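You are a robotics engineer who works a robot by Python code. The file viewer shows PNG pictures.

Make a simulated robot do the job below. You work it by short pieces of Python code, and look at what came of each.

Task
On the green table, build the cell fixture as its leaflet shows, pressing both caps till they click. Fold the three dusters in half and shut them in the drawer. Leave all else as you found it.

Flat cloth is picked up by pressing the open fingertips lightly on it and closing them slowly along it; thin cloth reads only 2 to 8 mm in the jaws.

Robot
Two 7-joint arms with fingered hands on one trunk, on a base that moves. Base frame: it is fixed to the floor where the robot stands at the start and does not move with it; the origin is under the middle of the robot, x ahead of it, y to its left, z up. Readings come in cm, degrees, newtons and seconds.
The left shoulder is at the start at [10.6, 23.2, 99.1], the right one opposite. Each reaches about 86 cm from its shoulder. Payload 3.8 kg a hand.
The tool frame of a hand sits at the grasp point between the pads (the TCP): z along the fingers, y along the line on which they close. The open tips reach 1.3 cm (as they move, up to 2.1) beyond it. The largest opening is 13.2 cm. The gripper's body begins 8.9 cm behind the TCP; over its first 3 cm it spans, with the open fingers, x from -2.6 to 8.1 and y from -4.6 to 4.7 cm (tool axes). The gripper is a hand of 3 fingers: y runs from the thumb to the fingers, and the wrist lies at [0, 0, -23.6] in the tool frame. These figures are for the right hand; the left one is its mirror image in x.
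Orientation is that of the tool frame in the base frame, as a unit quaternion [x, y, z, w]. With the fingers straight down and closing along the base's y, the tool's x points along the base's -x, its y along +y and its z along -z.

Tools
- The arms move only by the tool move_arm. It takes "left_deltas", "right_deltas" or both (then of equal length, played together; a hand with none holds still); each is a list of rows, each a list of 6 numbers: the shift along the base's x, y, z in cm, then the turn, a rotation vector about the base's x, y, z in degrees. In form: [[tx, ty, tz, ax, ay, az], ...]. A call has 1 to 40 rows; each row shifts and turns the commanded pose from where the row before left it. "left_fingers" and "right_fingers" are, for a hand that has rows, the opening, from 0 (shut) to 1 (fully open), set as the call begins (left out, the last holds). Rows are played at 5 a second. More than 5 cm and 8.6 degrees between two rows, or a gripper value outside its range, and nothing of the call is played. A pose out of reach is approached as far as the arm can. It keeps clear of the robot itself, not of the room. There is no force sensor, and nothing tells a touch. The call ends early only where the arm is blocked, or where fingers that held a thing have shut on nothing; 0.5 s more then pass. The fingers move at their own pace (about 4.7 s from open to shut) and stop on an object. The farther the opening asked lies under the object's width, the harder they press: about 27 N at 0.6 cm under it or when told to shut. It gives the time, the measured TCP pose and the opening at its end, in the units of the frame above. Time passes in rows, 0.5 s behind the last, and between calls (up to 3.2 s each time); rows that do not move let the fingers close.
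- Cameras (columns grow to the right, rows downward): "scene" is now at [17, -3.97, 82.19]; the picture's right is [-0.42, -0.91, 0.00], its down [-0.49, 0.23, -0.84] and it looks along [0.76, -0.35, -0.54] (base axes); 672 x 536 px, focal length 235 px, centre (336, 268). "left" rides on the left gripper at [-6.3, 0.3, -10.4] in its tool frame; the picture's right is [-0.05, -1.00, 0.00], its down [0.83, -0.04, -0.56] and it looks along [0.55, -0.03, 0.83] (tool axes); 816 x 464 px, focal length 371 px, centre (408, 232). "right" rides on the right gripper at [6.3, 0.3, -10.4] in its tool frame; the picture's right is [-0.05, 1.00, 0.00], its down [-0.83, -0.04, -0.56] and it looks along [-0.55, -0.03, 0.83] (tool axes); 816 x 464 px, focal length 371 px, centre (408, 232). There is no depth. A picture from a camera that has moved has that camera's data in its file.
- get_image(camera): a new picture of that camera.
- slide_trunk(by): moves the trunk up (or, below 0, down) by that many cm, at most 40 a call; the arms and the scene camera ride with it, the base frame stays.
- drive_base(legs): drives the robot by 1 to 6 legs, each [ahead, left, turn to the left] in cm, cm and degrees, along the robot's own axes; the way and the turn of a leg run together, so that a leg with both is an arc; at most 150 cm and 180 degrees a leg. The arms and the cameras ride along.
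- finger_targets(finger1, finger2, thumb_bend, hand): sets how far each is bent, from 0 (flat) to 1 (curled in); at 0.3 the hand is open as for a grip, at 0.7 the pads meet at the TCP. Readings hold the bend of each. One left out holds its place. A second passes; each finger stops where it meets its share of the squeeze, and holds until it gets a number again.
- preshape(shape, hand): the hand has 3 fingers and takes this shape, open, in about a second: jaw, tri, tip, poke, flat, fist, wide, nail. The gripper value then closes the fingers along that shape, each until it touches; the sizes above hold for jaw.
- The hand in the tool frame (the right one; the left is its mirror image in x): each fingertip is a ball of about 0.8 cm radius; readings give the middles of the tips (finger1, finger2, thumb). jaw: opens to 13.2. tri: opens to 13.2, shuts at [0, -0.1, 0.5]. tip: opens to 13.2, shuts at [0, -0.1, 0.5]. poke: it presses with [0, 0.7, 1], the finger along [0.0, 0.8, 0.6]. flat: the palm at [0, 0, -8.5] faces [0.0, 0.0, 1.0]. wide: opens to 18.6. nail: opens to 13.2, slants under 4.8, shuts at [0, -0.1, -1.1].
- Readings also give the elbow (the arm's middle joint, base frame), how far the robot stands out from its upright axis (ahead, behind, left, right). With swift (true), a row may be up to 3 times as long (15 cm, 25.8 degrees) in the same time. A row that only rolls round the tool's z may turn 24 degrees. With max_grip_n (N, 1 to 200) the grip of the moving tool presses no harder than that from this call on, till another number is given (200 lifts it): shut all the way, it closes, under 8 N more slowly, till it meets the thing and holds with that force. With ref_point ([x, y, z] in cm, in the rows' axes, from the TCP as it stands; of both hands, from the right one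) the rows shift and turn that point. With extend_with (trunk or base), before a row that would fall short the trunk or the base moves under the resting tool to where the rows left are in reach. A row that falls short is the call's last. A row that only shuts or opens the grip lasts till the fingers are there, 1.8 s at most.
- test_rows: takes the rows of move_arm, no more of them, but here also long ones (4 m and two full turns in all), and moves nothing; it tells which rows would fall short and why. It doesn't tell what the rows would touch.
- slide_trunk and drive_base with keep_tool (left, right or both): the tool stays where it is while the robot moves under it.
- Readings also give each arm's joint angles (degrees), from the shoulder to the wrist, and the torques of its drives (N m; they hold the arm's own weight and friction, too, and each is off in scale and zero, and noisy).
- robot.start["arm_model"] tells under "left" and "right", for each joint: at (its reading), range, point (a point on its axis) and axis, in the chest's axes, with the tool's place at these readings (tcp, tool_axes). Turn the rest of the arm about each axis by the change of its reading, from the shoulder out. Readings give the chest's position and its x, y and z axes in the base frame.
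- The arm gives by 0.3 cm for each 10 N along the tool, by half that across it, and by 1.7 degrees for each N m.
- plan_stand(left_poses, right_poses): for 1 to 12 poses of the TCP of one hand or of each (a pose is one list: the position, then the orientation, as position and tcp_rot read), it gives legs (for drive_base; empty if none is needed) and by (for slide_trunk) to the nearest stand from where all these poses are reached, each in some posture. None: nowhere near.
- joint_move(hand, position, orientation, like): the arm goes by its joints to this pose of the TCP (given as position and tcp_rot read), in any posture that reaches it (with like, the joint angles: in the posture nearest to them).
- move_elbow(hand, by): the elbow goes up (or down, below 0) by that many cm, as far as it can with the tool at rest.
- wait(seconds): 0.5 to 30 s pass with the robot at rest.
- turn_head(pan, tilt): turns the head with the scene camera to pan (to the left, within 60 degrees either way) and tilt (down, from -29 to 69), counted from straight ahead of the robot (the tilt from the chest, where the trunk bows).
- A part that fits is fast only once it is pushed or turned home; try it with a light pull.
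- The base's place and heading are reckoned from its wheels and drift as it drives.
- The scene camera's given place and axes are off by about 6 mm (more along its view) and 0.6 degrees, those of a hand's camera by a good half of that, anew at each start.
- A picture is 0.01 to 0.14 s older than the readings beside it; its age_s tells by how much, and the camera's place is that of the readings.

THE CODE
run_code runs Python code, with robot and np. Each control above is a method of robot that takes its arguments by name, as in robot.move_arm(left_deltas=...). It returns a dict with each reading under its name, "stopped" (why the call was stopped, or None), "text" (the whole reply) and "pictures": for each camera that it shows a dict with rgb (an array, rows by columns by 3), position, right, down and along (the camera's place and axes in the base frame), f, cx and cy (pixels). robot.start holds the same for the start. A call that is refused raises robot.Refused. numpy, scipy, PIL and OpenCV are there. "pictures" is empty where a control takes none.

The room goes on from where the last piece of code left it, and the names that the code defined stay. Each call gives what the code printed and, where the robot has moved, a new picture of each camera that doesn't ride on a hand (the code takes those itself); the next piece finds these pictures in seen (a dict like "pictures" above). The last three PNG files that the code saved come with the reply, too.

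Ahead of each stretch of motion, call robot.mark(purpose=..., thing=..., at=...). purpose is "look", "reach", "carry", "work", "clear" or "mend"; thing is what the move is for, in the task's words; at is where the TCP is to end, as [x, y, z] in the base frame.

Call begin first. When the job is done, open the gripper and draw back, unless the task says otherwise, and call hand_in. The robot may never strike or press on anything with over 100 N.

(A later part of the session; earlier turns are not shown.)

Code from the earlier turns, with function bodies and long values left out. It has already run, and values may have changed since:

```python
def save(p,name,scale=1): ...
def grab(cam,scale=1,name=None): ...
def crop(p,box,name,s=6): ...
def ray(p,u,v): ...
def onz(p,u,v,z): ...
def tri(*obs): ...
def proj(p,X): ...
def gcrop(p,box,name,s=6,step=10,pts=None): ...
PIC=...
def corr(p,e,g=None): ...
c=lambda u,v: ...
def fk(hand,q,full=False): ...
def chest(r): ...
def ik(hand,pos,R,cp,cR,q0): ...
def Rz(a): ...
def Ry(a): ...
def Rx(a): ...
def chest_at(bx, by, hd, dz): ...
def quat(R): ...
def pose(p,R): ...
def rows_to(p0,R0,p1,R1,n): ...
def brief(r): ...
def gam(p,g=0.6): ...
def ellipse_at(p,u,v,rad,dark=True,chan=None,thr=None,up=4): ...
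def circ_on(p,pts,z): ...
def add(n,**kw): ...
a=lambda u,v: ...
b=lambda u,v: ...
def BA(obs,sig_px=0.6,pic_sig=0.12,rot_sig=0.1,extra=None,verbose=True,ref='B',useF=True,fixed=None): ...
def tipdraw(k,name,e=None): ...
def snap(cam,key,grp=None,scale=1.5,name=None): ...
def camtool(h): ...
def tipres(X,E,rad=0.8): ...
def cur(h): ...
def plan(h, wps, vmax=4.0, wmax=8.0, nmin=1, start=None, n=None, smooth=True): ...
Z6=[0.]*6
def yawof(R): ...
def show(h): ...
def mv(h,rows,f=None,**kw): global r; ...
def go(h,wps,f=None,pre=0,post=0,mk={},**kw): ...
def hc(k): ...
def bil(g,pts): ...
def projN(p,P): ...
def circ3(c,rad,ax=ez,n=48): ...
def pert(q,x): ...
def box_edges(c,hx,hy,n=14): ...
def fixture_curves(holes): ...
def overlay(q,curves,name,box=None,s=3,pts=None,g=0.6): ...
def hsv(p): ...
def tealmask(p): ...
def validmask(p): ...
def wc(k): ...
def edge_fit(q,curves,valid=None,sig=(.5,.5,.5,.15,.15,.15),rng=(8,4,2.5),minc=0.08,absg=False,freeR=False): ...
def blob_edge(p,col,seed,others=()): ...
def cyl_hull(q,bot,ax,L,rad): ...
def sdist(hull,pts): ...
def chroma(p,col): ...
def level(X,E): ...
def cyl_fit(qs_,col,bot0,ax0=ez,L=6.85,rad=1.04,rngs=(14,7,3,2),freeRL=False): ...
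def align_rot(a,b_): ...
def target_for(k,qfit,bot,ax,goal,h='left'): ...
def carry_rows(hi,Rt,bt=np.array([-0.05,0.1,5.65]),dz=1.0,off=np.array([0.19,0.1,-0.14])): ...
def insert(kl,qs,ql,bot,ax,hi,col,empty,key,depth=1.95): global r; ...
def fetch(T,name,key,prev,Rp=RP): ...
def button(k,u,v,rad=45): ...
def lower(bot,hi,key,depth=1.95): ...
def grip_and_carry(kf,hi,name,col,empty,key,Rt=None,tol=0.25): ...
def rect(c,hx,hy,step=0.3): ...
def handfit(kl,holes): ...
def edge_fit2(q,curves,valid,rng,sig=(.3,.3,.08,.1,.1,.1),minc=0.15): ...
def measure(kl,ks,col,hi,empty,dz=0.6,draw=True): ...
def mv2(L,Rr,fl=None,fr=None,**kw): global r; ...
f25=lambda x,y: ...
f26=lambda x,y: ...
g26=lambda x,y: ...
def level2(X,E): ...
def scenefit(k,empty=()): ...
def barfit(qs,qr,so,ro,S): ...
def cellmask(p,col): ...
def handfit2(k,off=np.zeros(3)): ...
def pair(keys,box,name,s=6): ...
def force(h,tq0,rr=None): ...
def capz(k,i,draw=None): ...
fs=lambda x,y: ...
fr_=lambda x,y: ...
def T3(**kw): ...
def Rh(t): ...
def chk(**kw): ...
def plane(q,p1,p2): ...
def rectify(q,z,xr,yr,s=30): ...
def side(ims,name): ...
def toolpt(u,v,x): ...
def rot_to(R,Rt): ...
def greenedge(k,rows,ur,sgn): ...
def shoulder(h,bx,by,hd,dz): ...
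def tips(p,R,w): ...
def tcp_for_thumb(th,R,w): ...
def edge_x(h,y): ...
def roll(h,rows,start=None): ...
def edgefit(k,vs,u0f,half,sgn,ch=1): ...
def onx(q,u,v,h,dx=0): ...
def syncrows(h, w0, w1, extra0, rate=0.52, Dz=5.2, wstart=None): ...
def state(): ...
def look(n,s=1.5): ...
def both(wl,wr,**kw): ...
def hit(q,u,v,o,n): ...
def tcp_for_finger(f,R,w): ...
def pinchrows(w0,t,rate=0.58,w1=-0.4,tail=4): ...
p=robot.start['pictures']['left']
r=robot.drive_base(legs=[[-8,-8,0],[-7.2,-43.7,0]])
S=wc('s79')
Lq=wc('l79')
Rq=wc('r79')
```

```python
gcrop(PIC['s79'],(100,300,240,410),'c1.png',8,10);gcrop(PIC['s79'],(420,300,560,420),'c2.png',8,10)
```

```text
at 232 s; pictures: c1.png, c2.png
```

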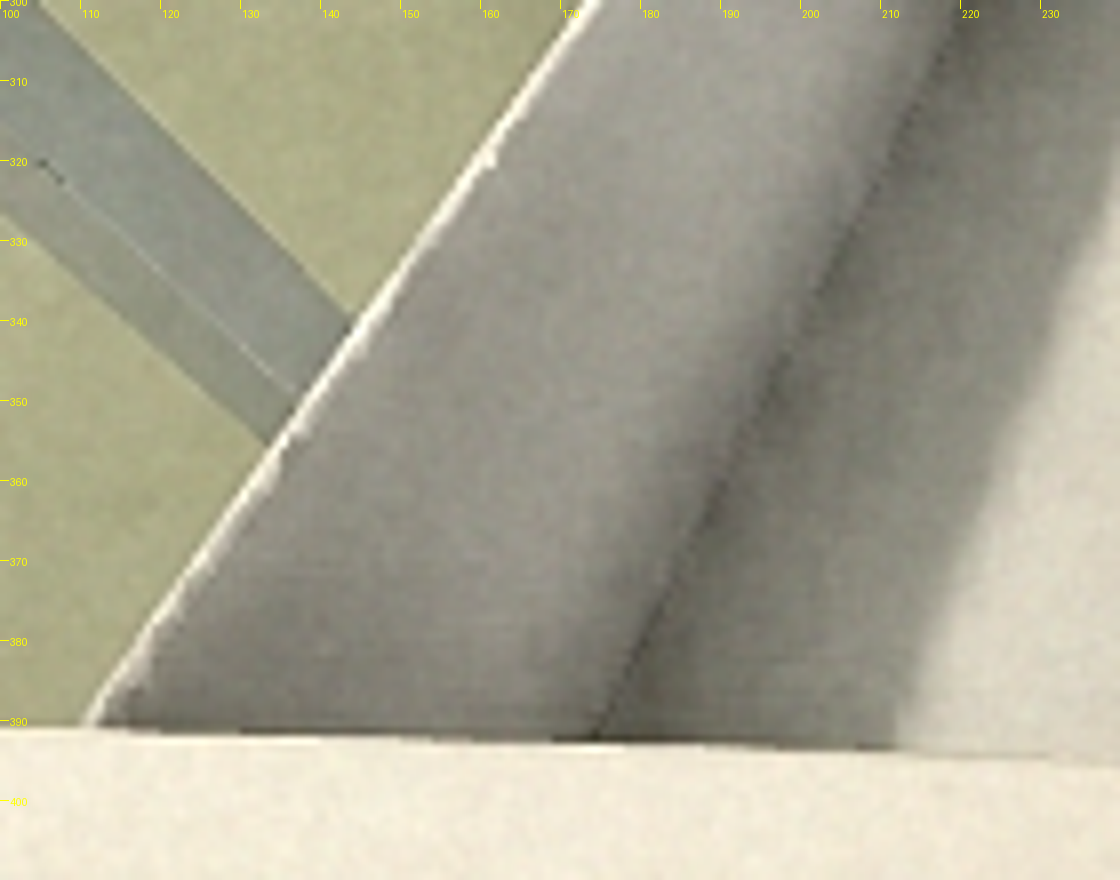

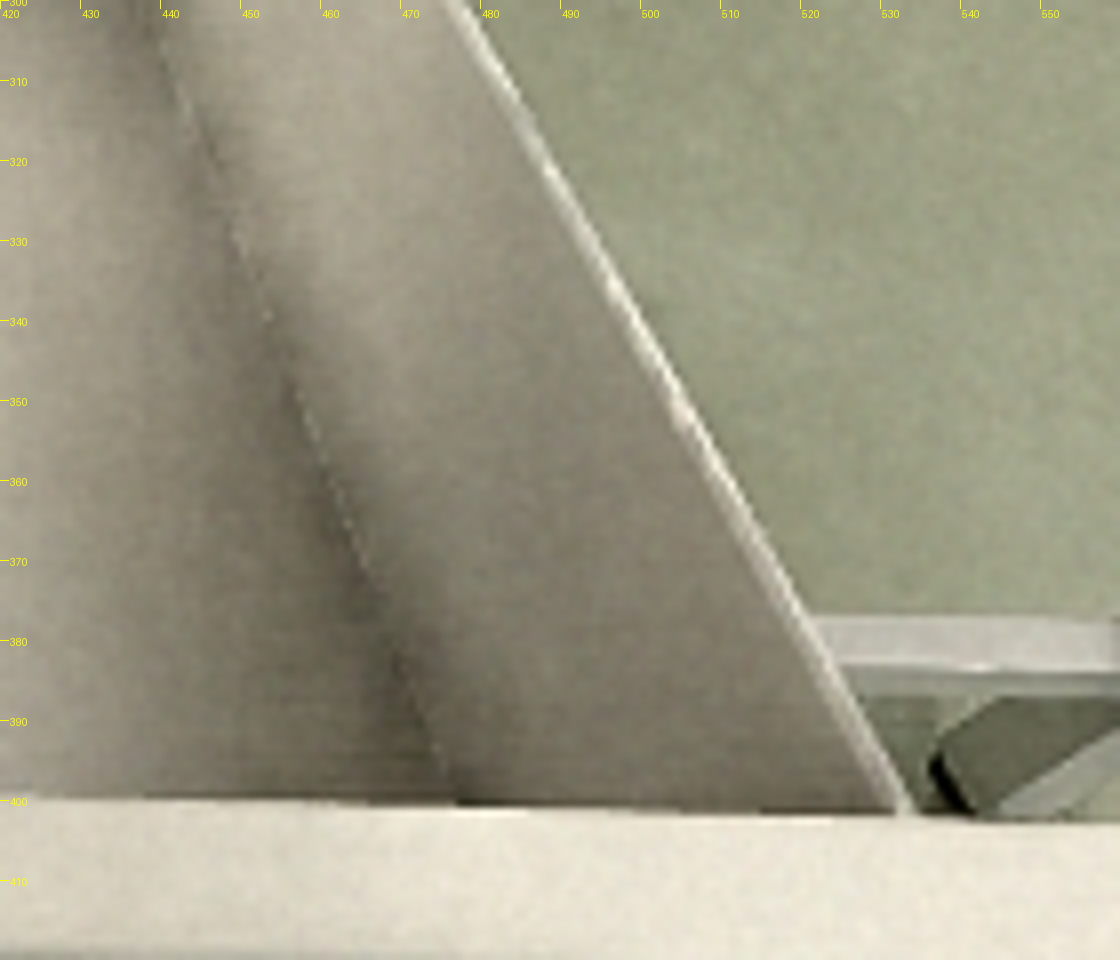

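```python
def ydr(P): return P[1]+0.0366*(P[0]-30)
for zr in [76.5,77]:
    print('rim',zr,[round(float(ydr(onz(S,u,v,zr))),2) for u,v in [(113,390),(175,301),(532,400),(476.5,301)]])
for z in [67,67.5,68]:
    print('floor',z,[round(float(ydr(onz(S,u,v,z))),2) for u,v in [(175,391),(219,304),(476,399),(440,306)]])
# rim height from two stands
print(tri((S,112,391),(wc('s56'),0,0))[1] if False else '')
rectA=rectify(wc('s56'),77,(10,50),(-50,10),10);rectB=rectify(S,77,(10,50),(-50,10),10)
side([rectA,rectB],'o1.png')
```

```text
rim 76.5 [0.46, 0.3, -43.12, -43.04]
rim 77 [0.01, -0.14, -42.73, -42.65]
floor 67 [0.06, -0.09, -42.62, -42.73]
floor 67.5 [-0.26, -0.41, -42.34, -42.45]
floor 68 [-0.59, -0.73, -42.07, -42.18]
at 232 s; pictures: o1.png
```

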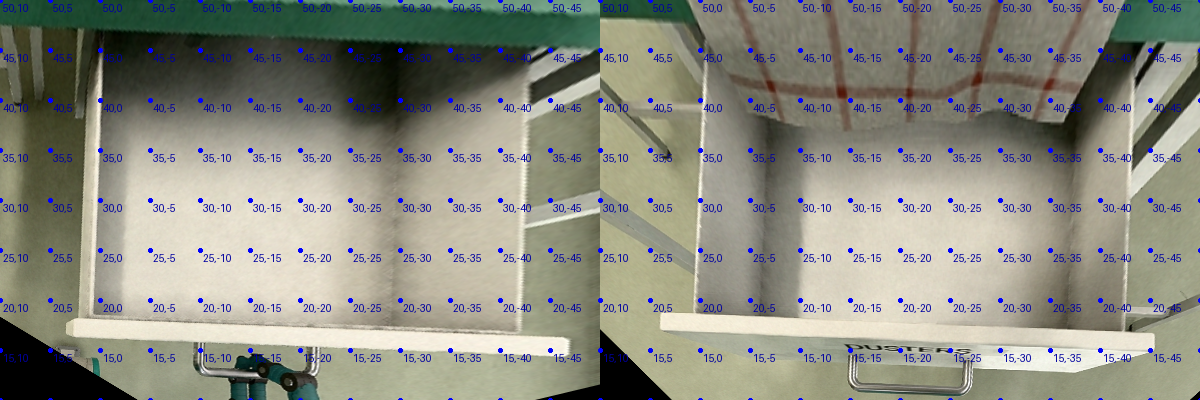

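```python
robot.mark(purpose='work',thing='checked duster',at=[38.4,-30.8,79.2])
pl,_=cur('left');pr,_=cur('right');R18=Rh(18)
def off(dx,dz,dy=0): return np.array([dx,-0.0366*dx+dy,dz])
D1=[off(-3.6,-7,-0.2),off(-4.9,-13.5,-0.3),off(-3.8,-16.2,-0.3),off(2.2,-21.8,-0.3),off(8.4,-26.8,-0.3)]
L,Rw=both([(pl+d,R18) for d in D1],[(pr+d,R18) for d in D1],vmax=2.0)
print(len(L));mv2(L,Rw)
print(r['left_fingertips'],r['right_fingertips'])
look(80);snap('scene','s80',scale=2)
```

```text
18
left t 236.0 stop None [ 38.77 -12.46  78.43] yaw 88.1 zaxis [ 0.31 -0.01 -0.95] w 0.0 q [106.6, 39.3, -120.1, 104.0, -115.4, 45.0, 100.2]
right t 236.0 stop None [ 38.22 -30.92  79.24] yaw 88.2 zaxis [ 0.31 -0.01 -0.95] w 0.0 q [78.0, 42.3, -80.8, 104.1, 54.0, -75.5, -94.6]
[[-1.21, 0.24, 0.64], [1.27, 0.48, 0.72], [-0.01, -0.87, 0.52]] [[1.13, -0.38, 0.3], [-1.17, -0.41, 0.29], [-0.02, -0.89, 0.28]]
at 236 s; pictures: scene, now.png, scene.png
```

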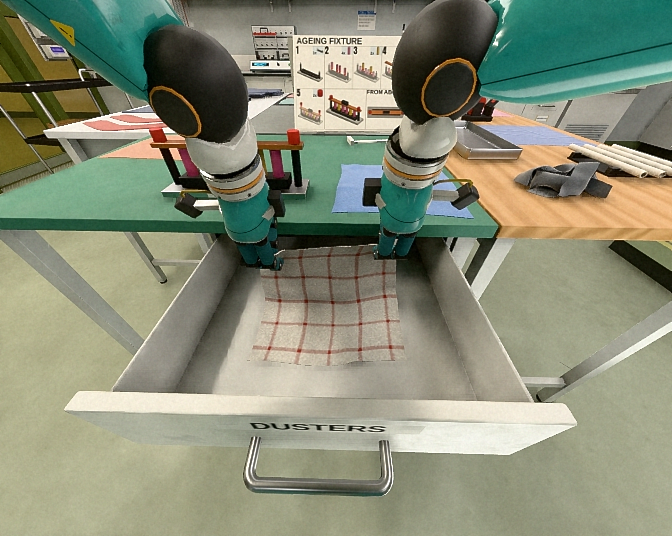

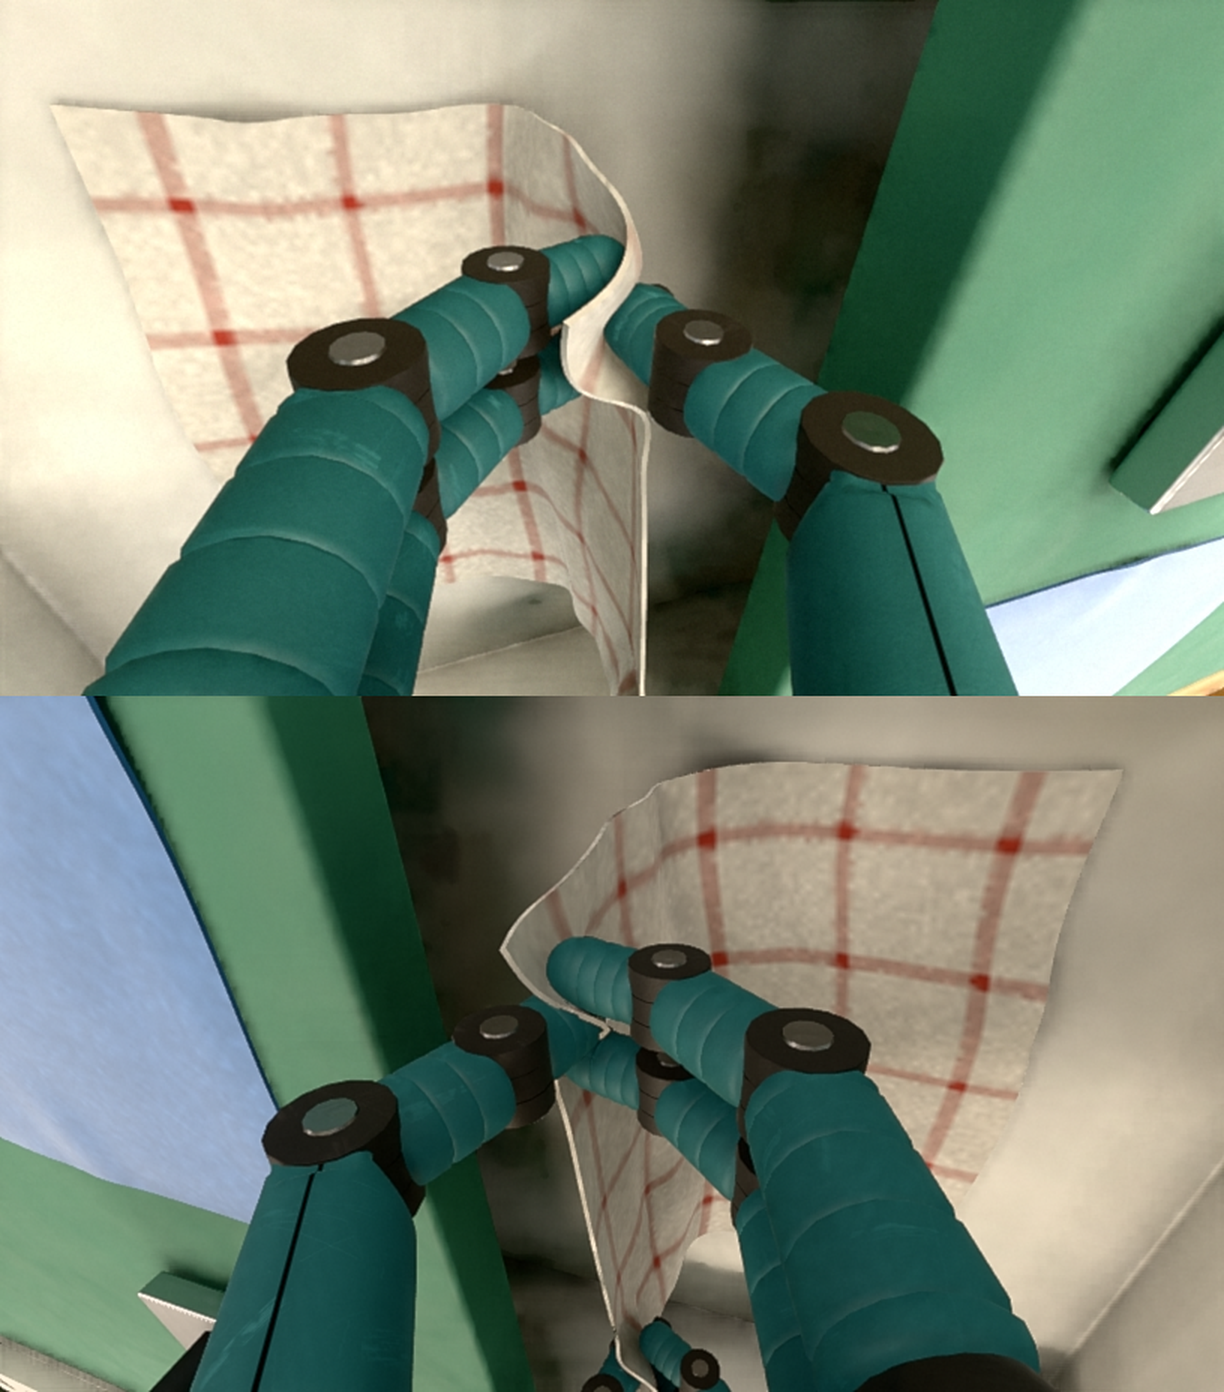

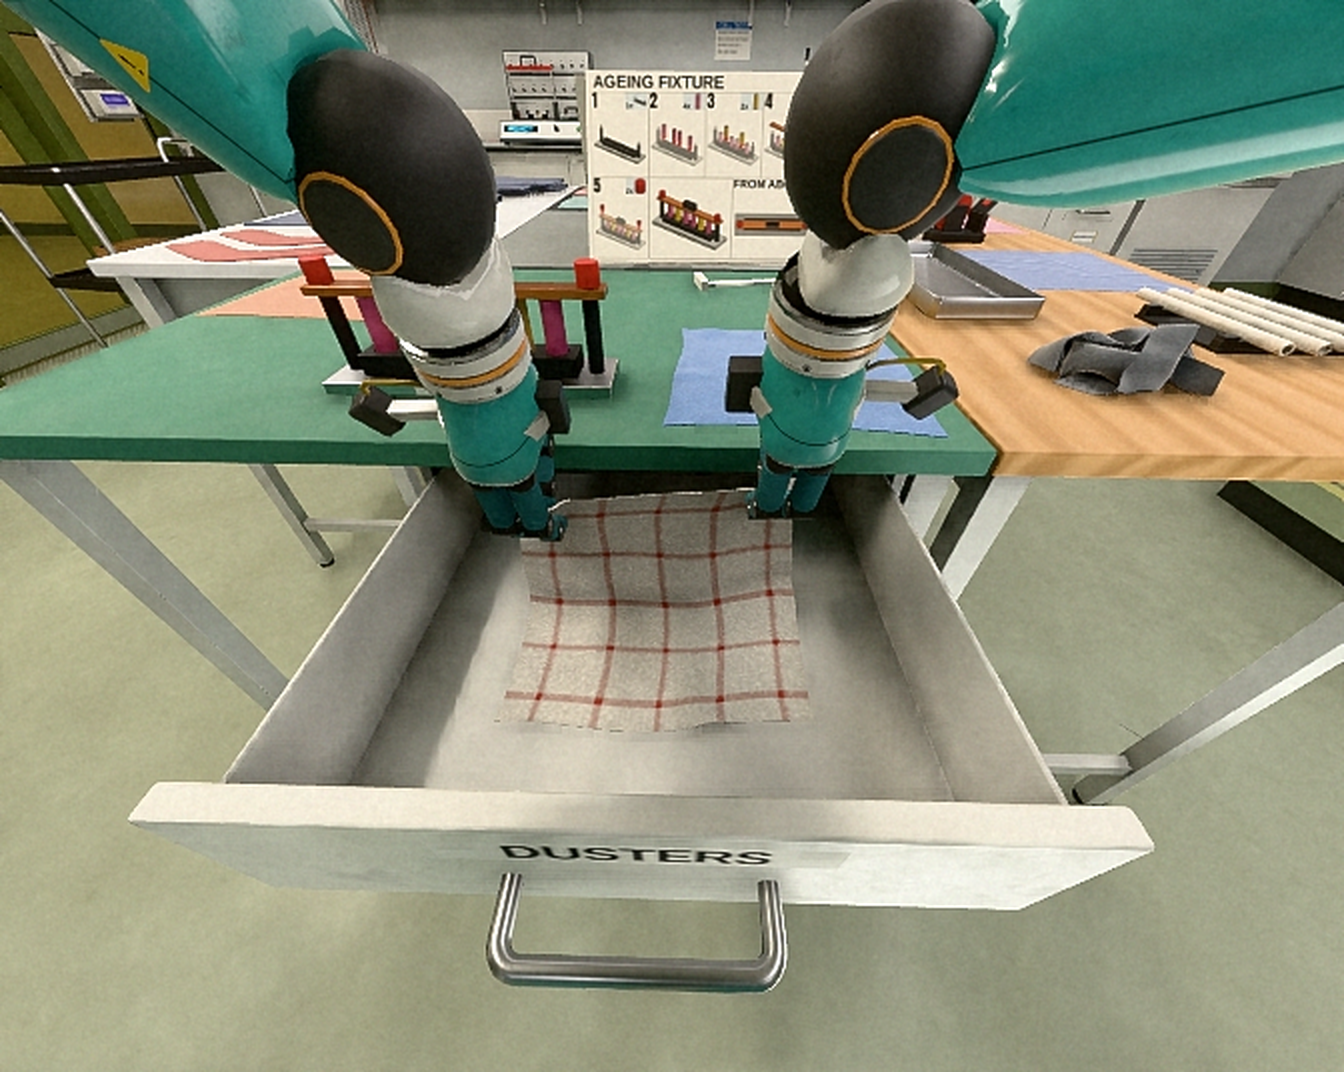

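```python
S=wc('s80');Lq=wc('l80');Rq=wc('r80')
print('L c1',tri((S,*b(539,696)),(Lq,*a(182,205))),'L c2',tri((S,*b(555,646)),(Lq,*a(350,203))),'L c3',tri((S,*b(558,602)),(Lq,*a(495,188))))
print('R c1',tri((S,*b(783,695)),(Rq,*a(1008,846-696))),'R c2',tri((S,*b(775,641)),(Rq,*a(846,831-696))),'R c3',tri((S,*b(770,592)),(Rq,*a(707,839-696))))
for z in [67.3,67.8]:
    print(z,'L corner',onz(Lq,*a(50,103),z).round(2),onz(hc('l80'),*a(50,103),z+0.14).round(2),'R corner',onz(Rq,*a(1124,769-696),z).round(2),onz(hc('r80'),*a(1124,769-696),z-0.23).round(2))
```

```text
L c1 (array([ 28.43, -12.11,  67.9 ]), array([0., 0.])) L c2 (array([ 33.18, -12.56,  67.85]), array([0.04, 0.04])) L c3 (array([ 37.9 , -12.23,  68.3 ]), array([0.07, 0.07]))
R c1 (array([ 28.06, -31.68,  68.08]), array([0.03, 0.03])) R c2 (array([ 33.12, -32.09,  68.11]), array([0.18, 0.18])) R c3 (array([ 37.69, -32.22,  69.41]), array([0.14, 0.14]))
67.3 L corner [26.16 -9.2  67.3 ] [25.94 -9.21 67.44] R corner [ 25.4  -33.75  67.3 ] [ 25.47 -33.9   67.07]
67.8 L corner [26.4  -9.12 67.8 ] [26.18 -9.13 67.94] R corner [ 25.6  -33.83  67.8 ] [ 25.67 -33.98  67.57]
at 236 s; pictures: none, as the robot has not moved
```

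```python
robot.mark(purpose='work',thing='checked duster',at=[27.5,-30.9,70.0])
wl=[([35.4,-12.4,77.3],R18),([32.2,-12.3,74.9],R18),([30.1,-12.2,72.2],R18),([29.5,-12.2,70.5],R18)]
wr=[([34.3,-30.9,78.0],R18),([30.6,-30.9,75.2],R18),([28.3,-30.9,72],R18),([27.5,-30.9,70.0],R18)]
L,Rw=both(wl,wr,vmax=1.7)
print(len(L));mv2(L,Rw)
look(81);snap('scene','s81',scale=0);gcrop(PIC['s81'],(200,250,470,410),'c1.png',5,10)
```

```text
10
left t 239.0 stop None [ 29.57 -12.16  70.53] yaw 88.0 zaxis [ 0.31 -0.01 -0.95] w 0.0 q [94.3, 35.7, -121.0, 112.5, -138.4, 53.9, 120.7]
right t 239.0 stop None [ 27.48 -30.89  70.  ] yaw 87.6 zaxis [ 0.31 -0.01 -0.95] w 0.0 q [65.9, 39.5, -89.4, 113.6, 34.9, -76.7, -79.4]
at 239 s; pictures: scene, now.png, c1.png
```

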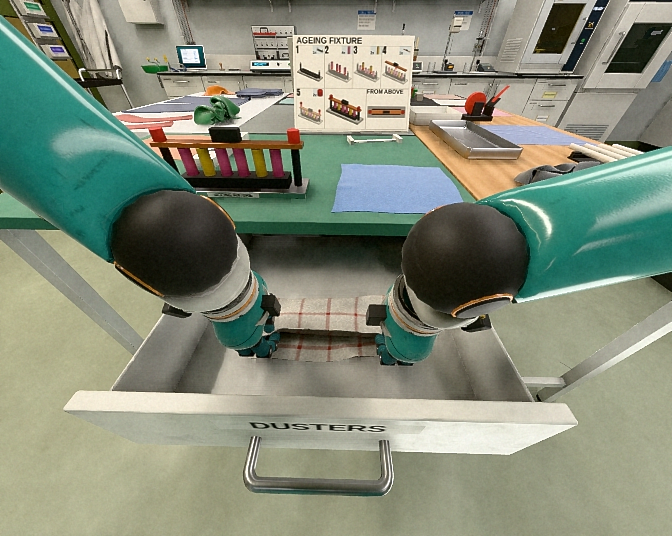

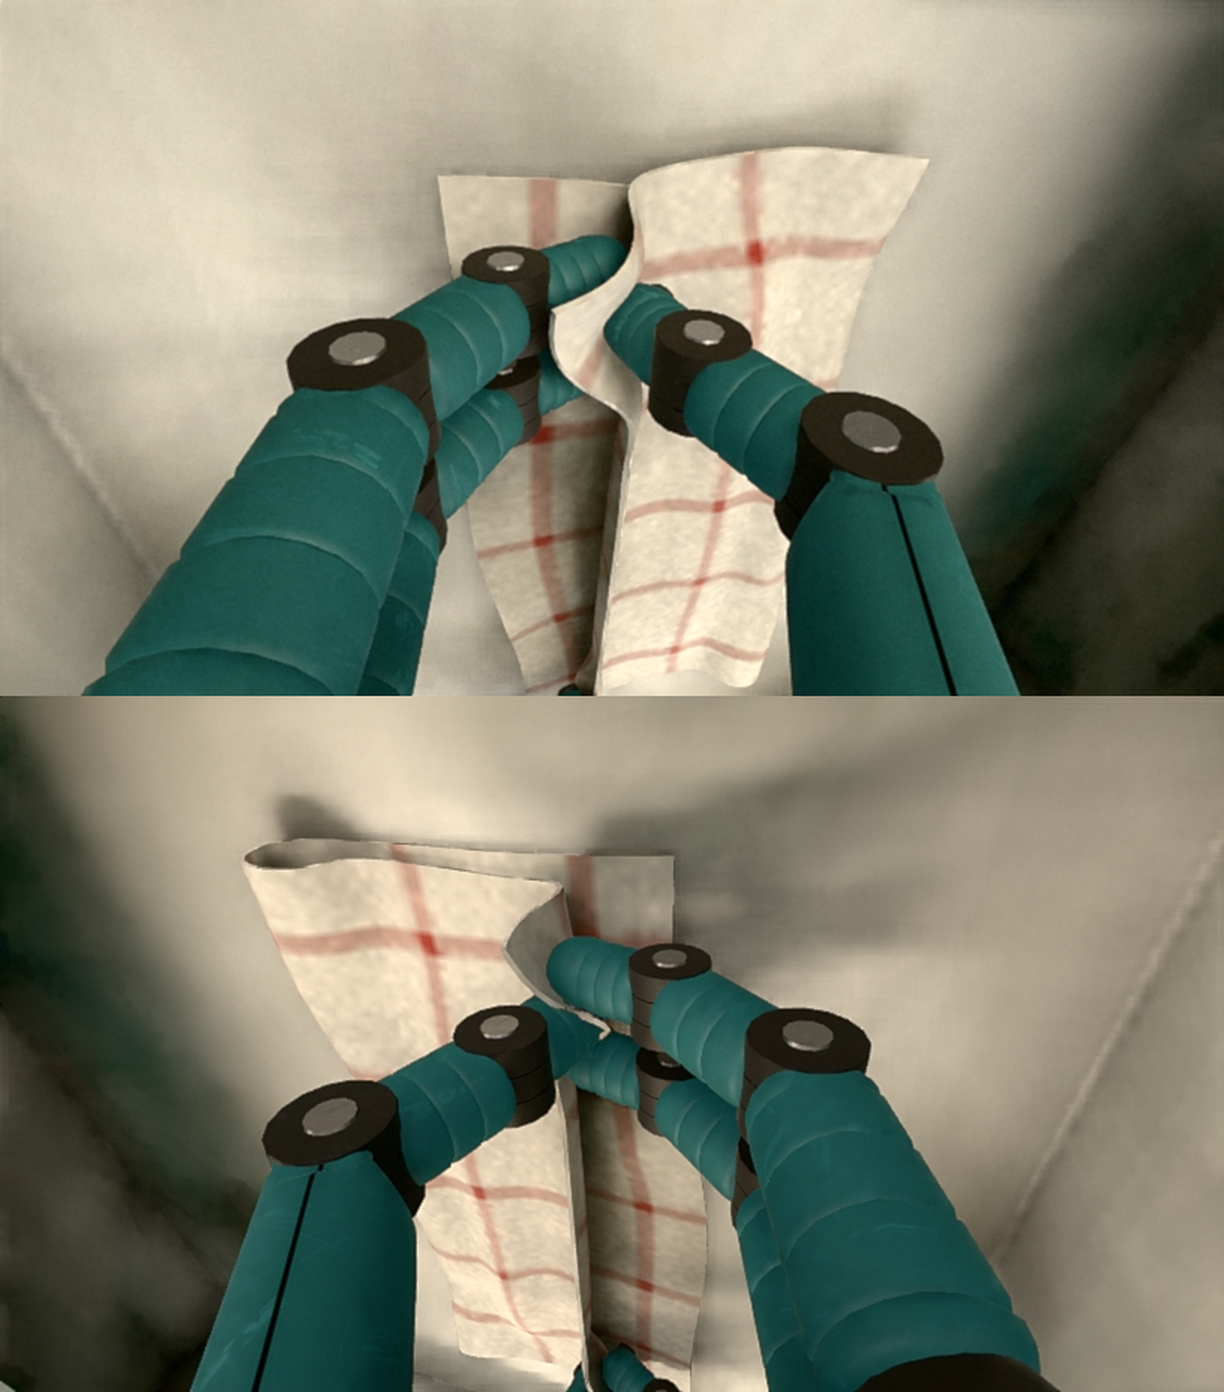

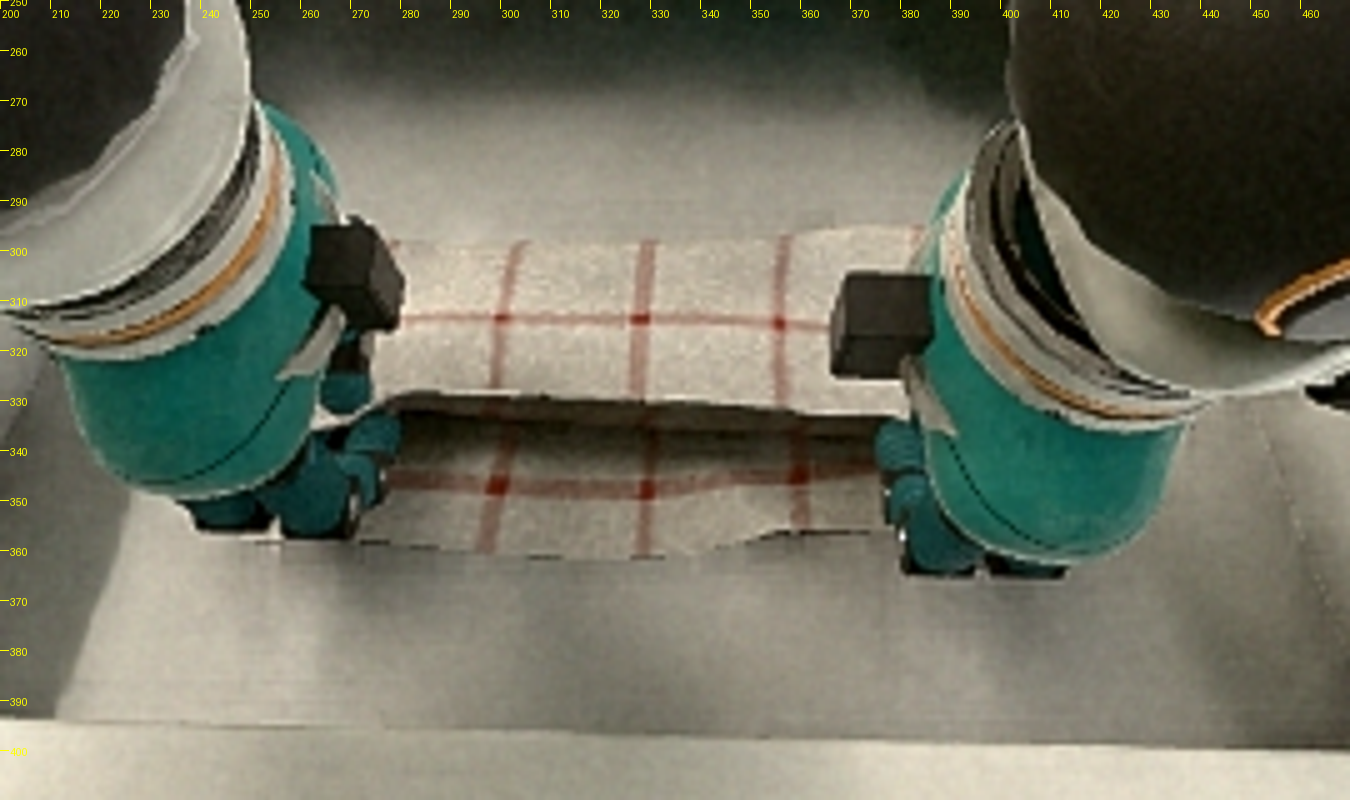

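```python
S=wc('s81');Lq=wc('l81');Rq=wc('r81')
print('top line2 mid',tri((S,328,313.5),(Lq,*a(719,506)),(Rq,*a(479,1192-696))))
print('bottom line1 mid',tri((S,329.3,348),(Lq,*a(543,541)),(Rq,*a(643,1207-696))))
print('top line2 L,R',onz(Lq,*a(755,252),68.5).round(2),onz(Rq,*a(428,943-696),68.5).round(2))
print('bottom corners',onz(Lq,*a(438,176),67.9).round(2),onz(Rq,*a(675,856-696),67.9).round(2))
print('fold ends',onz(Lq,*a(929,160),68.8).round(2),onz(Rq,*a(244,858-696),68.8).round(2))
for k in ['s80','s81']: print(k,np.round(PIC[k]['position'],2),np.round(PIC[k]['along'],3))
print([onz(wc('s80'),*b(u,v),67.9).round(2) for u,v in [(598,702),(659,704),(720,699)]],[onz(wc('s80'),*b(u,v),67.9).round(2) for u,v in [(610,648),(665,651),(721,648)]])
print([onz(S,u,v,67.9).round(2) for u,v in [(299.5,347),(329.3,348),(360,345)]],[onz(S,u,v,68.5).round(2) for u,v in [(300,313.5),(328,313.5),(355.5,314.5)]])
```

```text
top line2 mid (array([ 34.39, -21.37,  68.5 ]), array([0.15, 0.14, 0.26]))
bottom line1 mid (array([ 28.09, -21.64,  67.91]), array([0.1 , 0.2 , 0.28]))
top line2 L,R [ 34.26 -11.57  68.5 ] [ 33.1  -31.64  68.5 ]
bottom corners [26.81 -9.21 67.9 ] [ 26.35 -33.78  67.9 ]
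fold ends [38.65 -9.49 68.8 ] [ 37.98 -34.02  68.8 ]
s80 [  9.97 -22.1  102.08] [ 0.74 -0.01 -0.67]
s81 [  9.96 -22.1  101.98] [ 0.74 -0.01 -0.67]
[array([ 27.83, -16.88,  67.9 ]), array([ 27.57, -21.72,  67.9 ]), array([ 27.92, -26.6 ,  67.9 ])] [array([ 32.89, -17.44,  67.9 ]), array([ 32.5 , -22.24,  67.9 ]), array([ 32.73, -27.15,  67.9 ])]
[array([ 28.45, -16.91,  67.9 ]), array([ 28.2 , -21.69,  67.9 ]), array([ 28.64, -26.66,  67.9 ])] [array([ 34.62, -16.47,  68.5 ]), array([ 34.54, -21.46,  68.5 ]), array([ 34.24, -26.35,  68.5 ])]
at 239 s; pictures: none, as the robot has not moved
```

```python
robot.mark(purpose='clear',thing='checked duster',at=[28.5,-31.5,82])
pl,_=cur('left');pr,_=cur('right')
L1,R1=both([(pl+off(-3.2,0.1),Rh(9))],[(pr+off(-2.6,0.2),Rh(9))],vmax=0.45)
print(len(L1))
sl=roll('left',L1)[-1];sr=roll('right',R1)[-1]
L2=plan('left',[(sl[0]+off(-0.3,3),Rh(9)),(sl[0]+off(3.5,12,-1),Rh(14))],start=sl,vmax=2.6,n=6)
R2=plan('right',[(sr[0]+off(-0.1,3),Rh(9)),(sr[0]+off(3.5,12,-1),Rh(14))],start=sr,vmax=2.6,n=6)
mv2([Z6]+L1+L2,[Z6]+R1+R2,0.3,0.3)
look(82);snap('scene','s82',scale=0);gcrop(PIC['s82'],(200,250,470,410),'c1.png',5,10)
```

```text
9
left t 243.3 stop None [ 29.88 -13.17  82.67] yaw 87.6 zaxis [ 0.24 -0.01 -0.97] w 4.02 q [112.1, 42.9, -117.9, 122.2, -114.8, 52.1, 109.7]
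right t 243.3 stop None [ 28.4  -31.95  82.24] yaw 88.1 zaxis [ 0.24 -0.01 -0.97] w 4.06 q [77.0, 47.9, -79.8, 124.7, 56.0, -84.2, -83.2]
at 243 s; pictures: scene, now.png, c1.png
```

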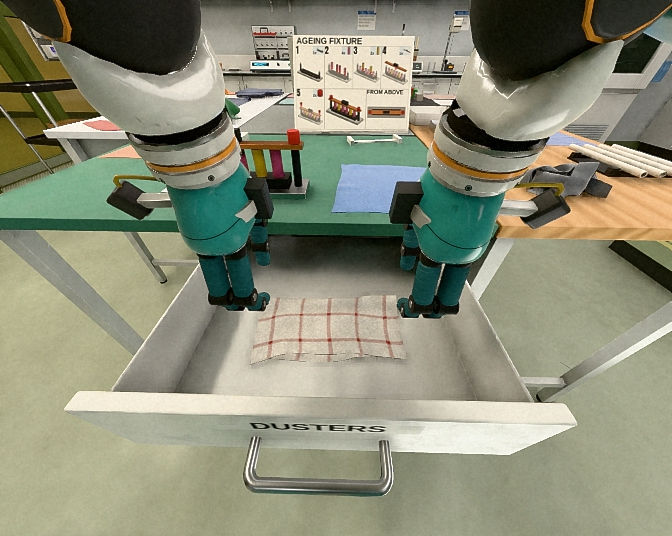

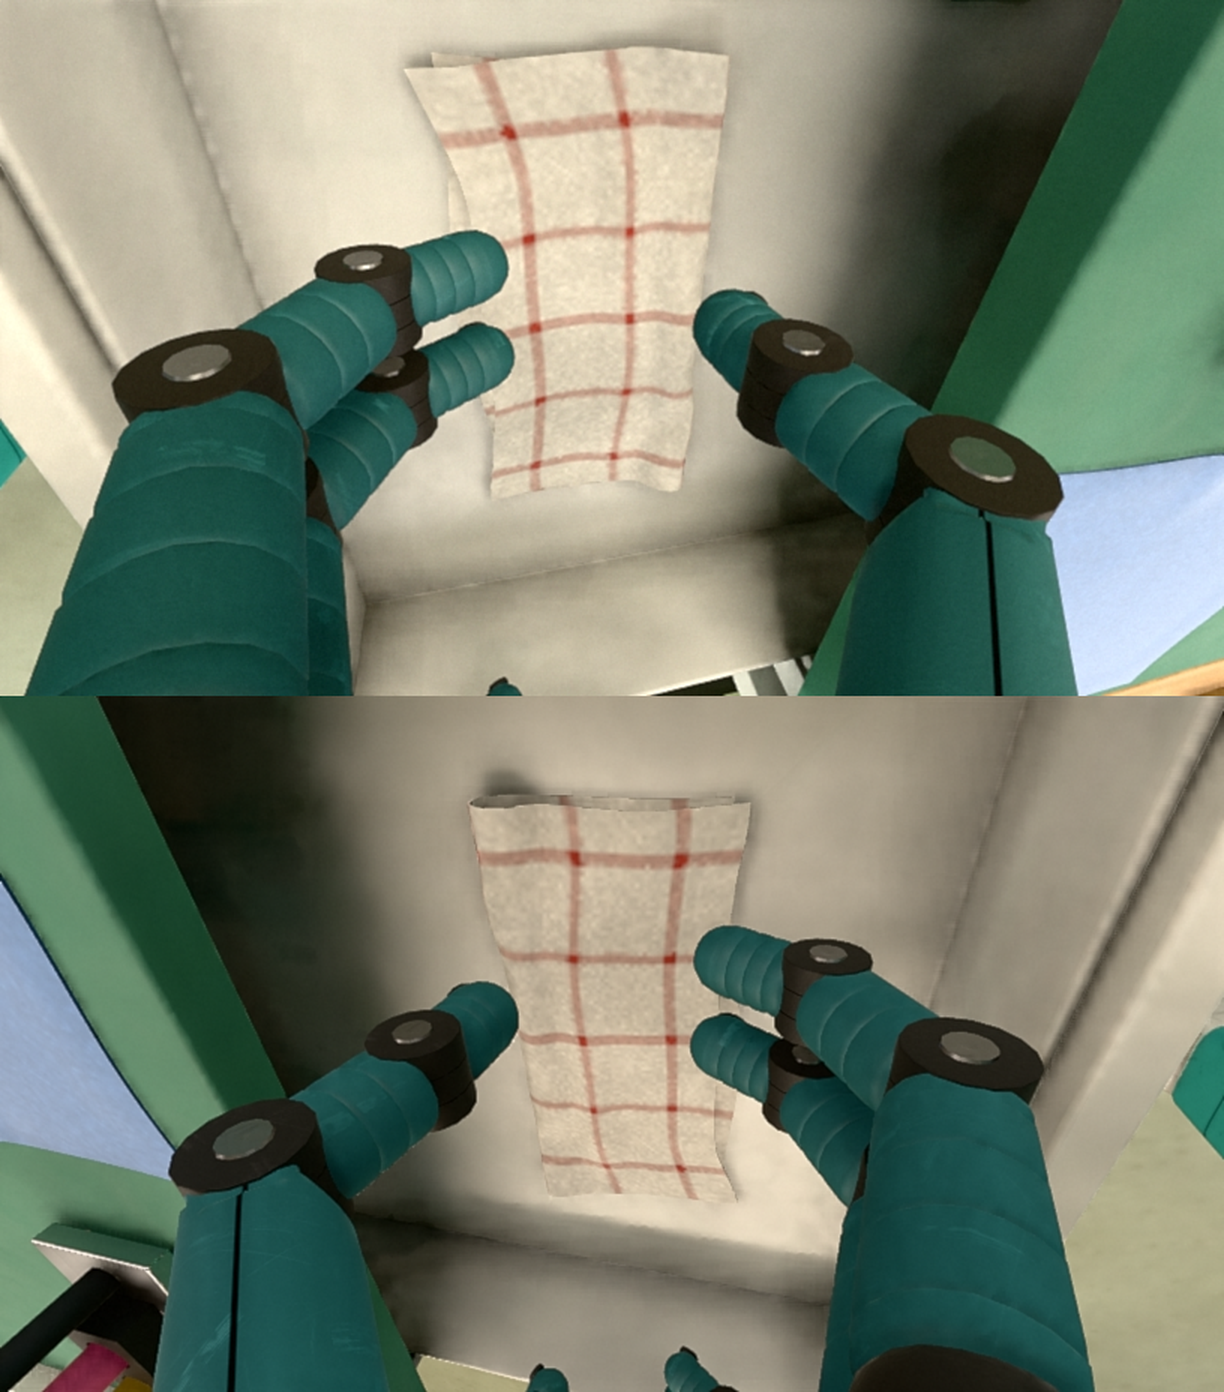

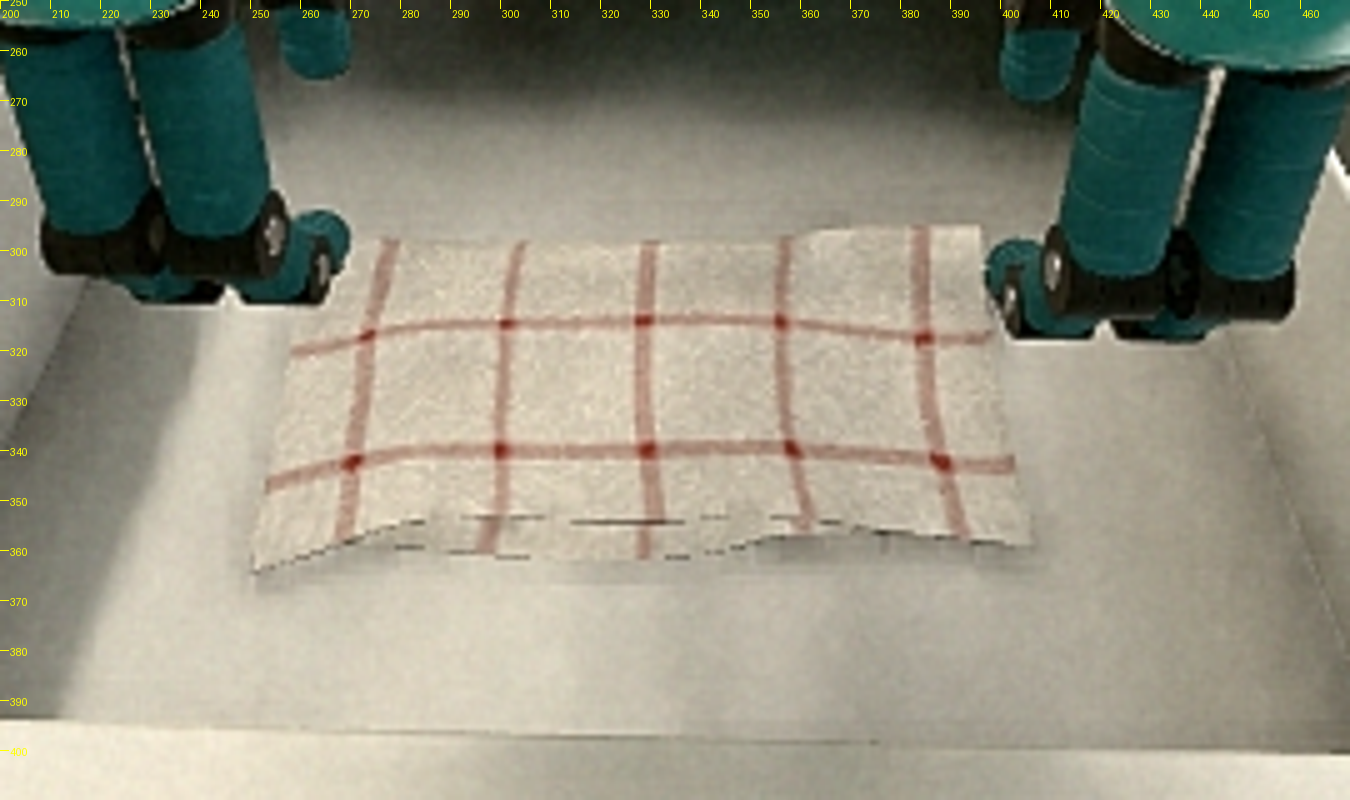

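```python
S=wc('s81')
side([rectify(S,81.9,(38,76),(-54,-14),20)],'o1.png')
gcrop(PIC['s81'],(320,150,480,245),'c1.png',8,10)
```

```text
at 243 s; pictures: o1.png, c1.png
```

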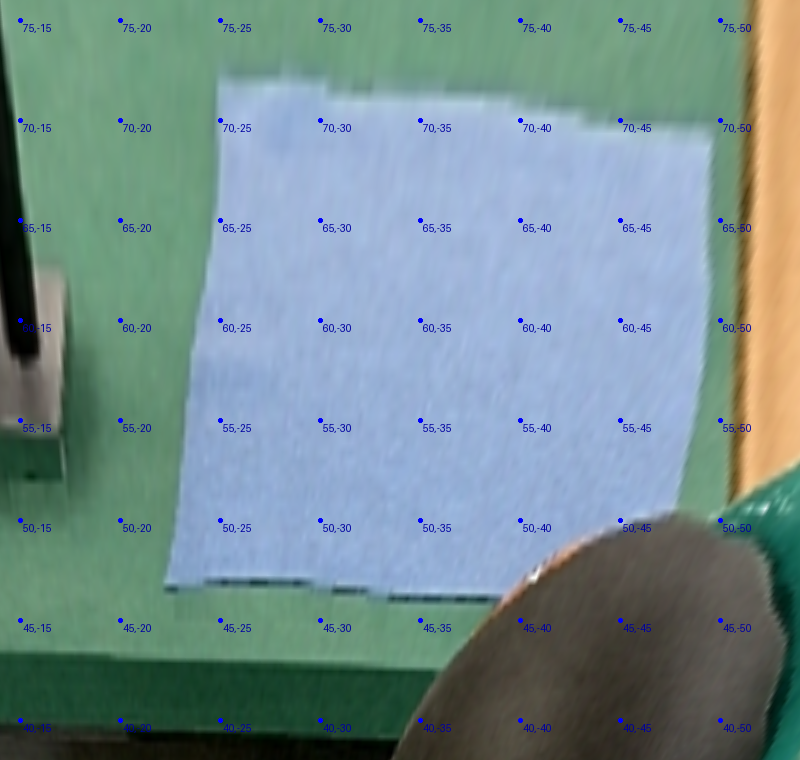

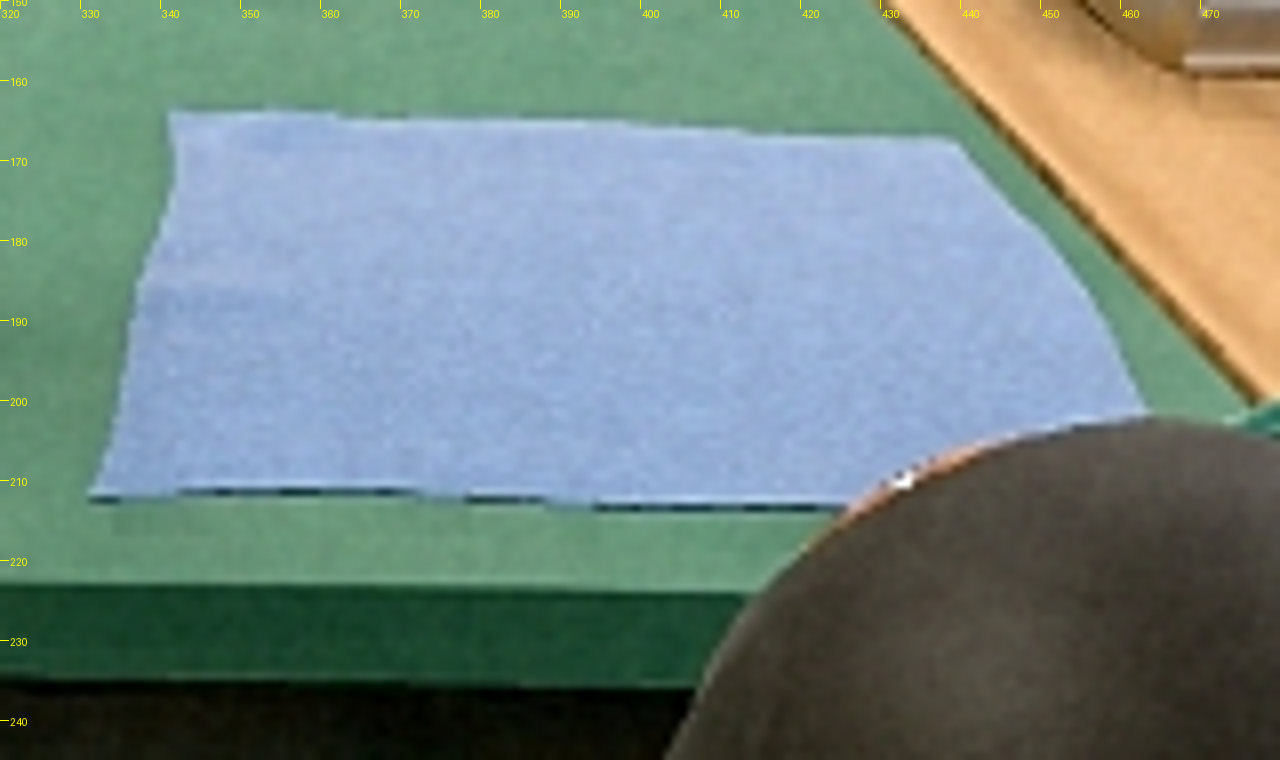

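```python
robot.mark(purpose='reach',thing='blue duster',at=[44.0,-44.1,81.0])
R21=Rh(21);WB=8.58
tl=tcp_for_thumb([50.6,-25.7,82.0+0.95+1.6],R21,WB);tr=tcp_for_thumb([48.9,-44.1,81.5+0.95+1.6],R21,WB)
print(tl,tr)
L,Rw=both([(tl+[-6,3.5,2.0],Rh(19)),(tl,R21)],[(tr+[-6,3.5,2.0],Rh(19)),(tr,R21)],vmax=2.8)
print(len(L));mv2(L,Rw,0.65,0.65)
tqL=np.array(r['left_joint torques']);tqR=np.array(r['right_joint torques'])
look(83)
```

```text
[ 45.64 -25.52  83.11] [ 43.94 -43.92  82.61]
9
left t 245.7 stop None [ 45.58 -25.45  83.04] yaw 88.2 zaxis [ 0.36 -0.01 -0.93] w 8.35 q [109.7, 21.3, -111.2, 78.6, -97.7, 51.6, 86.4]
right t 245.7 stop None [ 43.94 -43.95  82.6 ] yaw 87.6 zaxis [ 0.36 -0.02 -0.93] w 8.31 q [76.3, 60.4, -76.9, 103.0, 59.3, -66.1, -111.3]
at 246 s; pictures: scene, now.png
```

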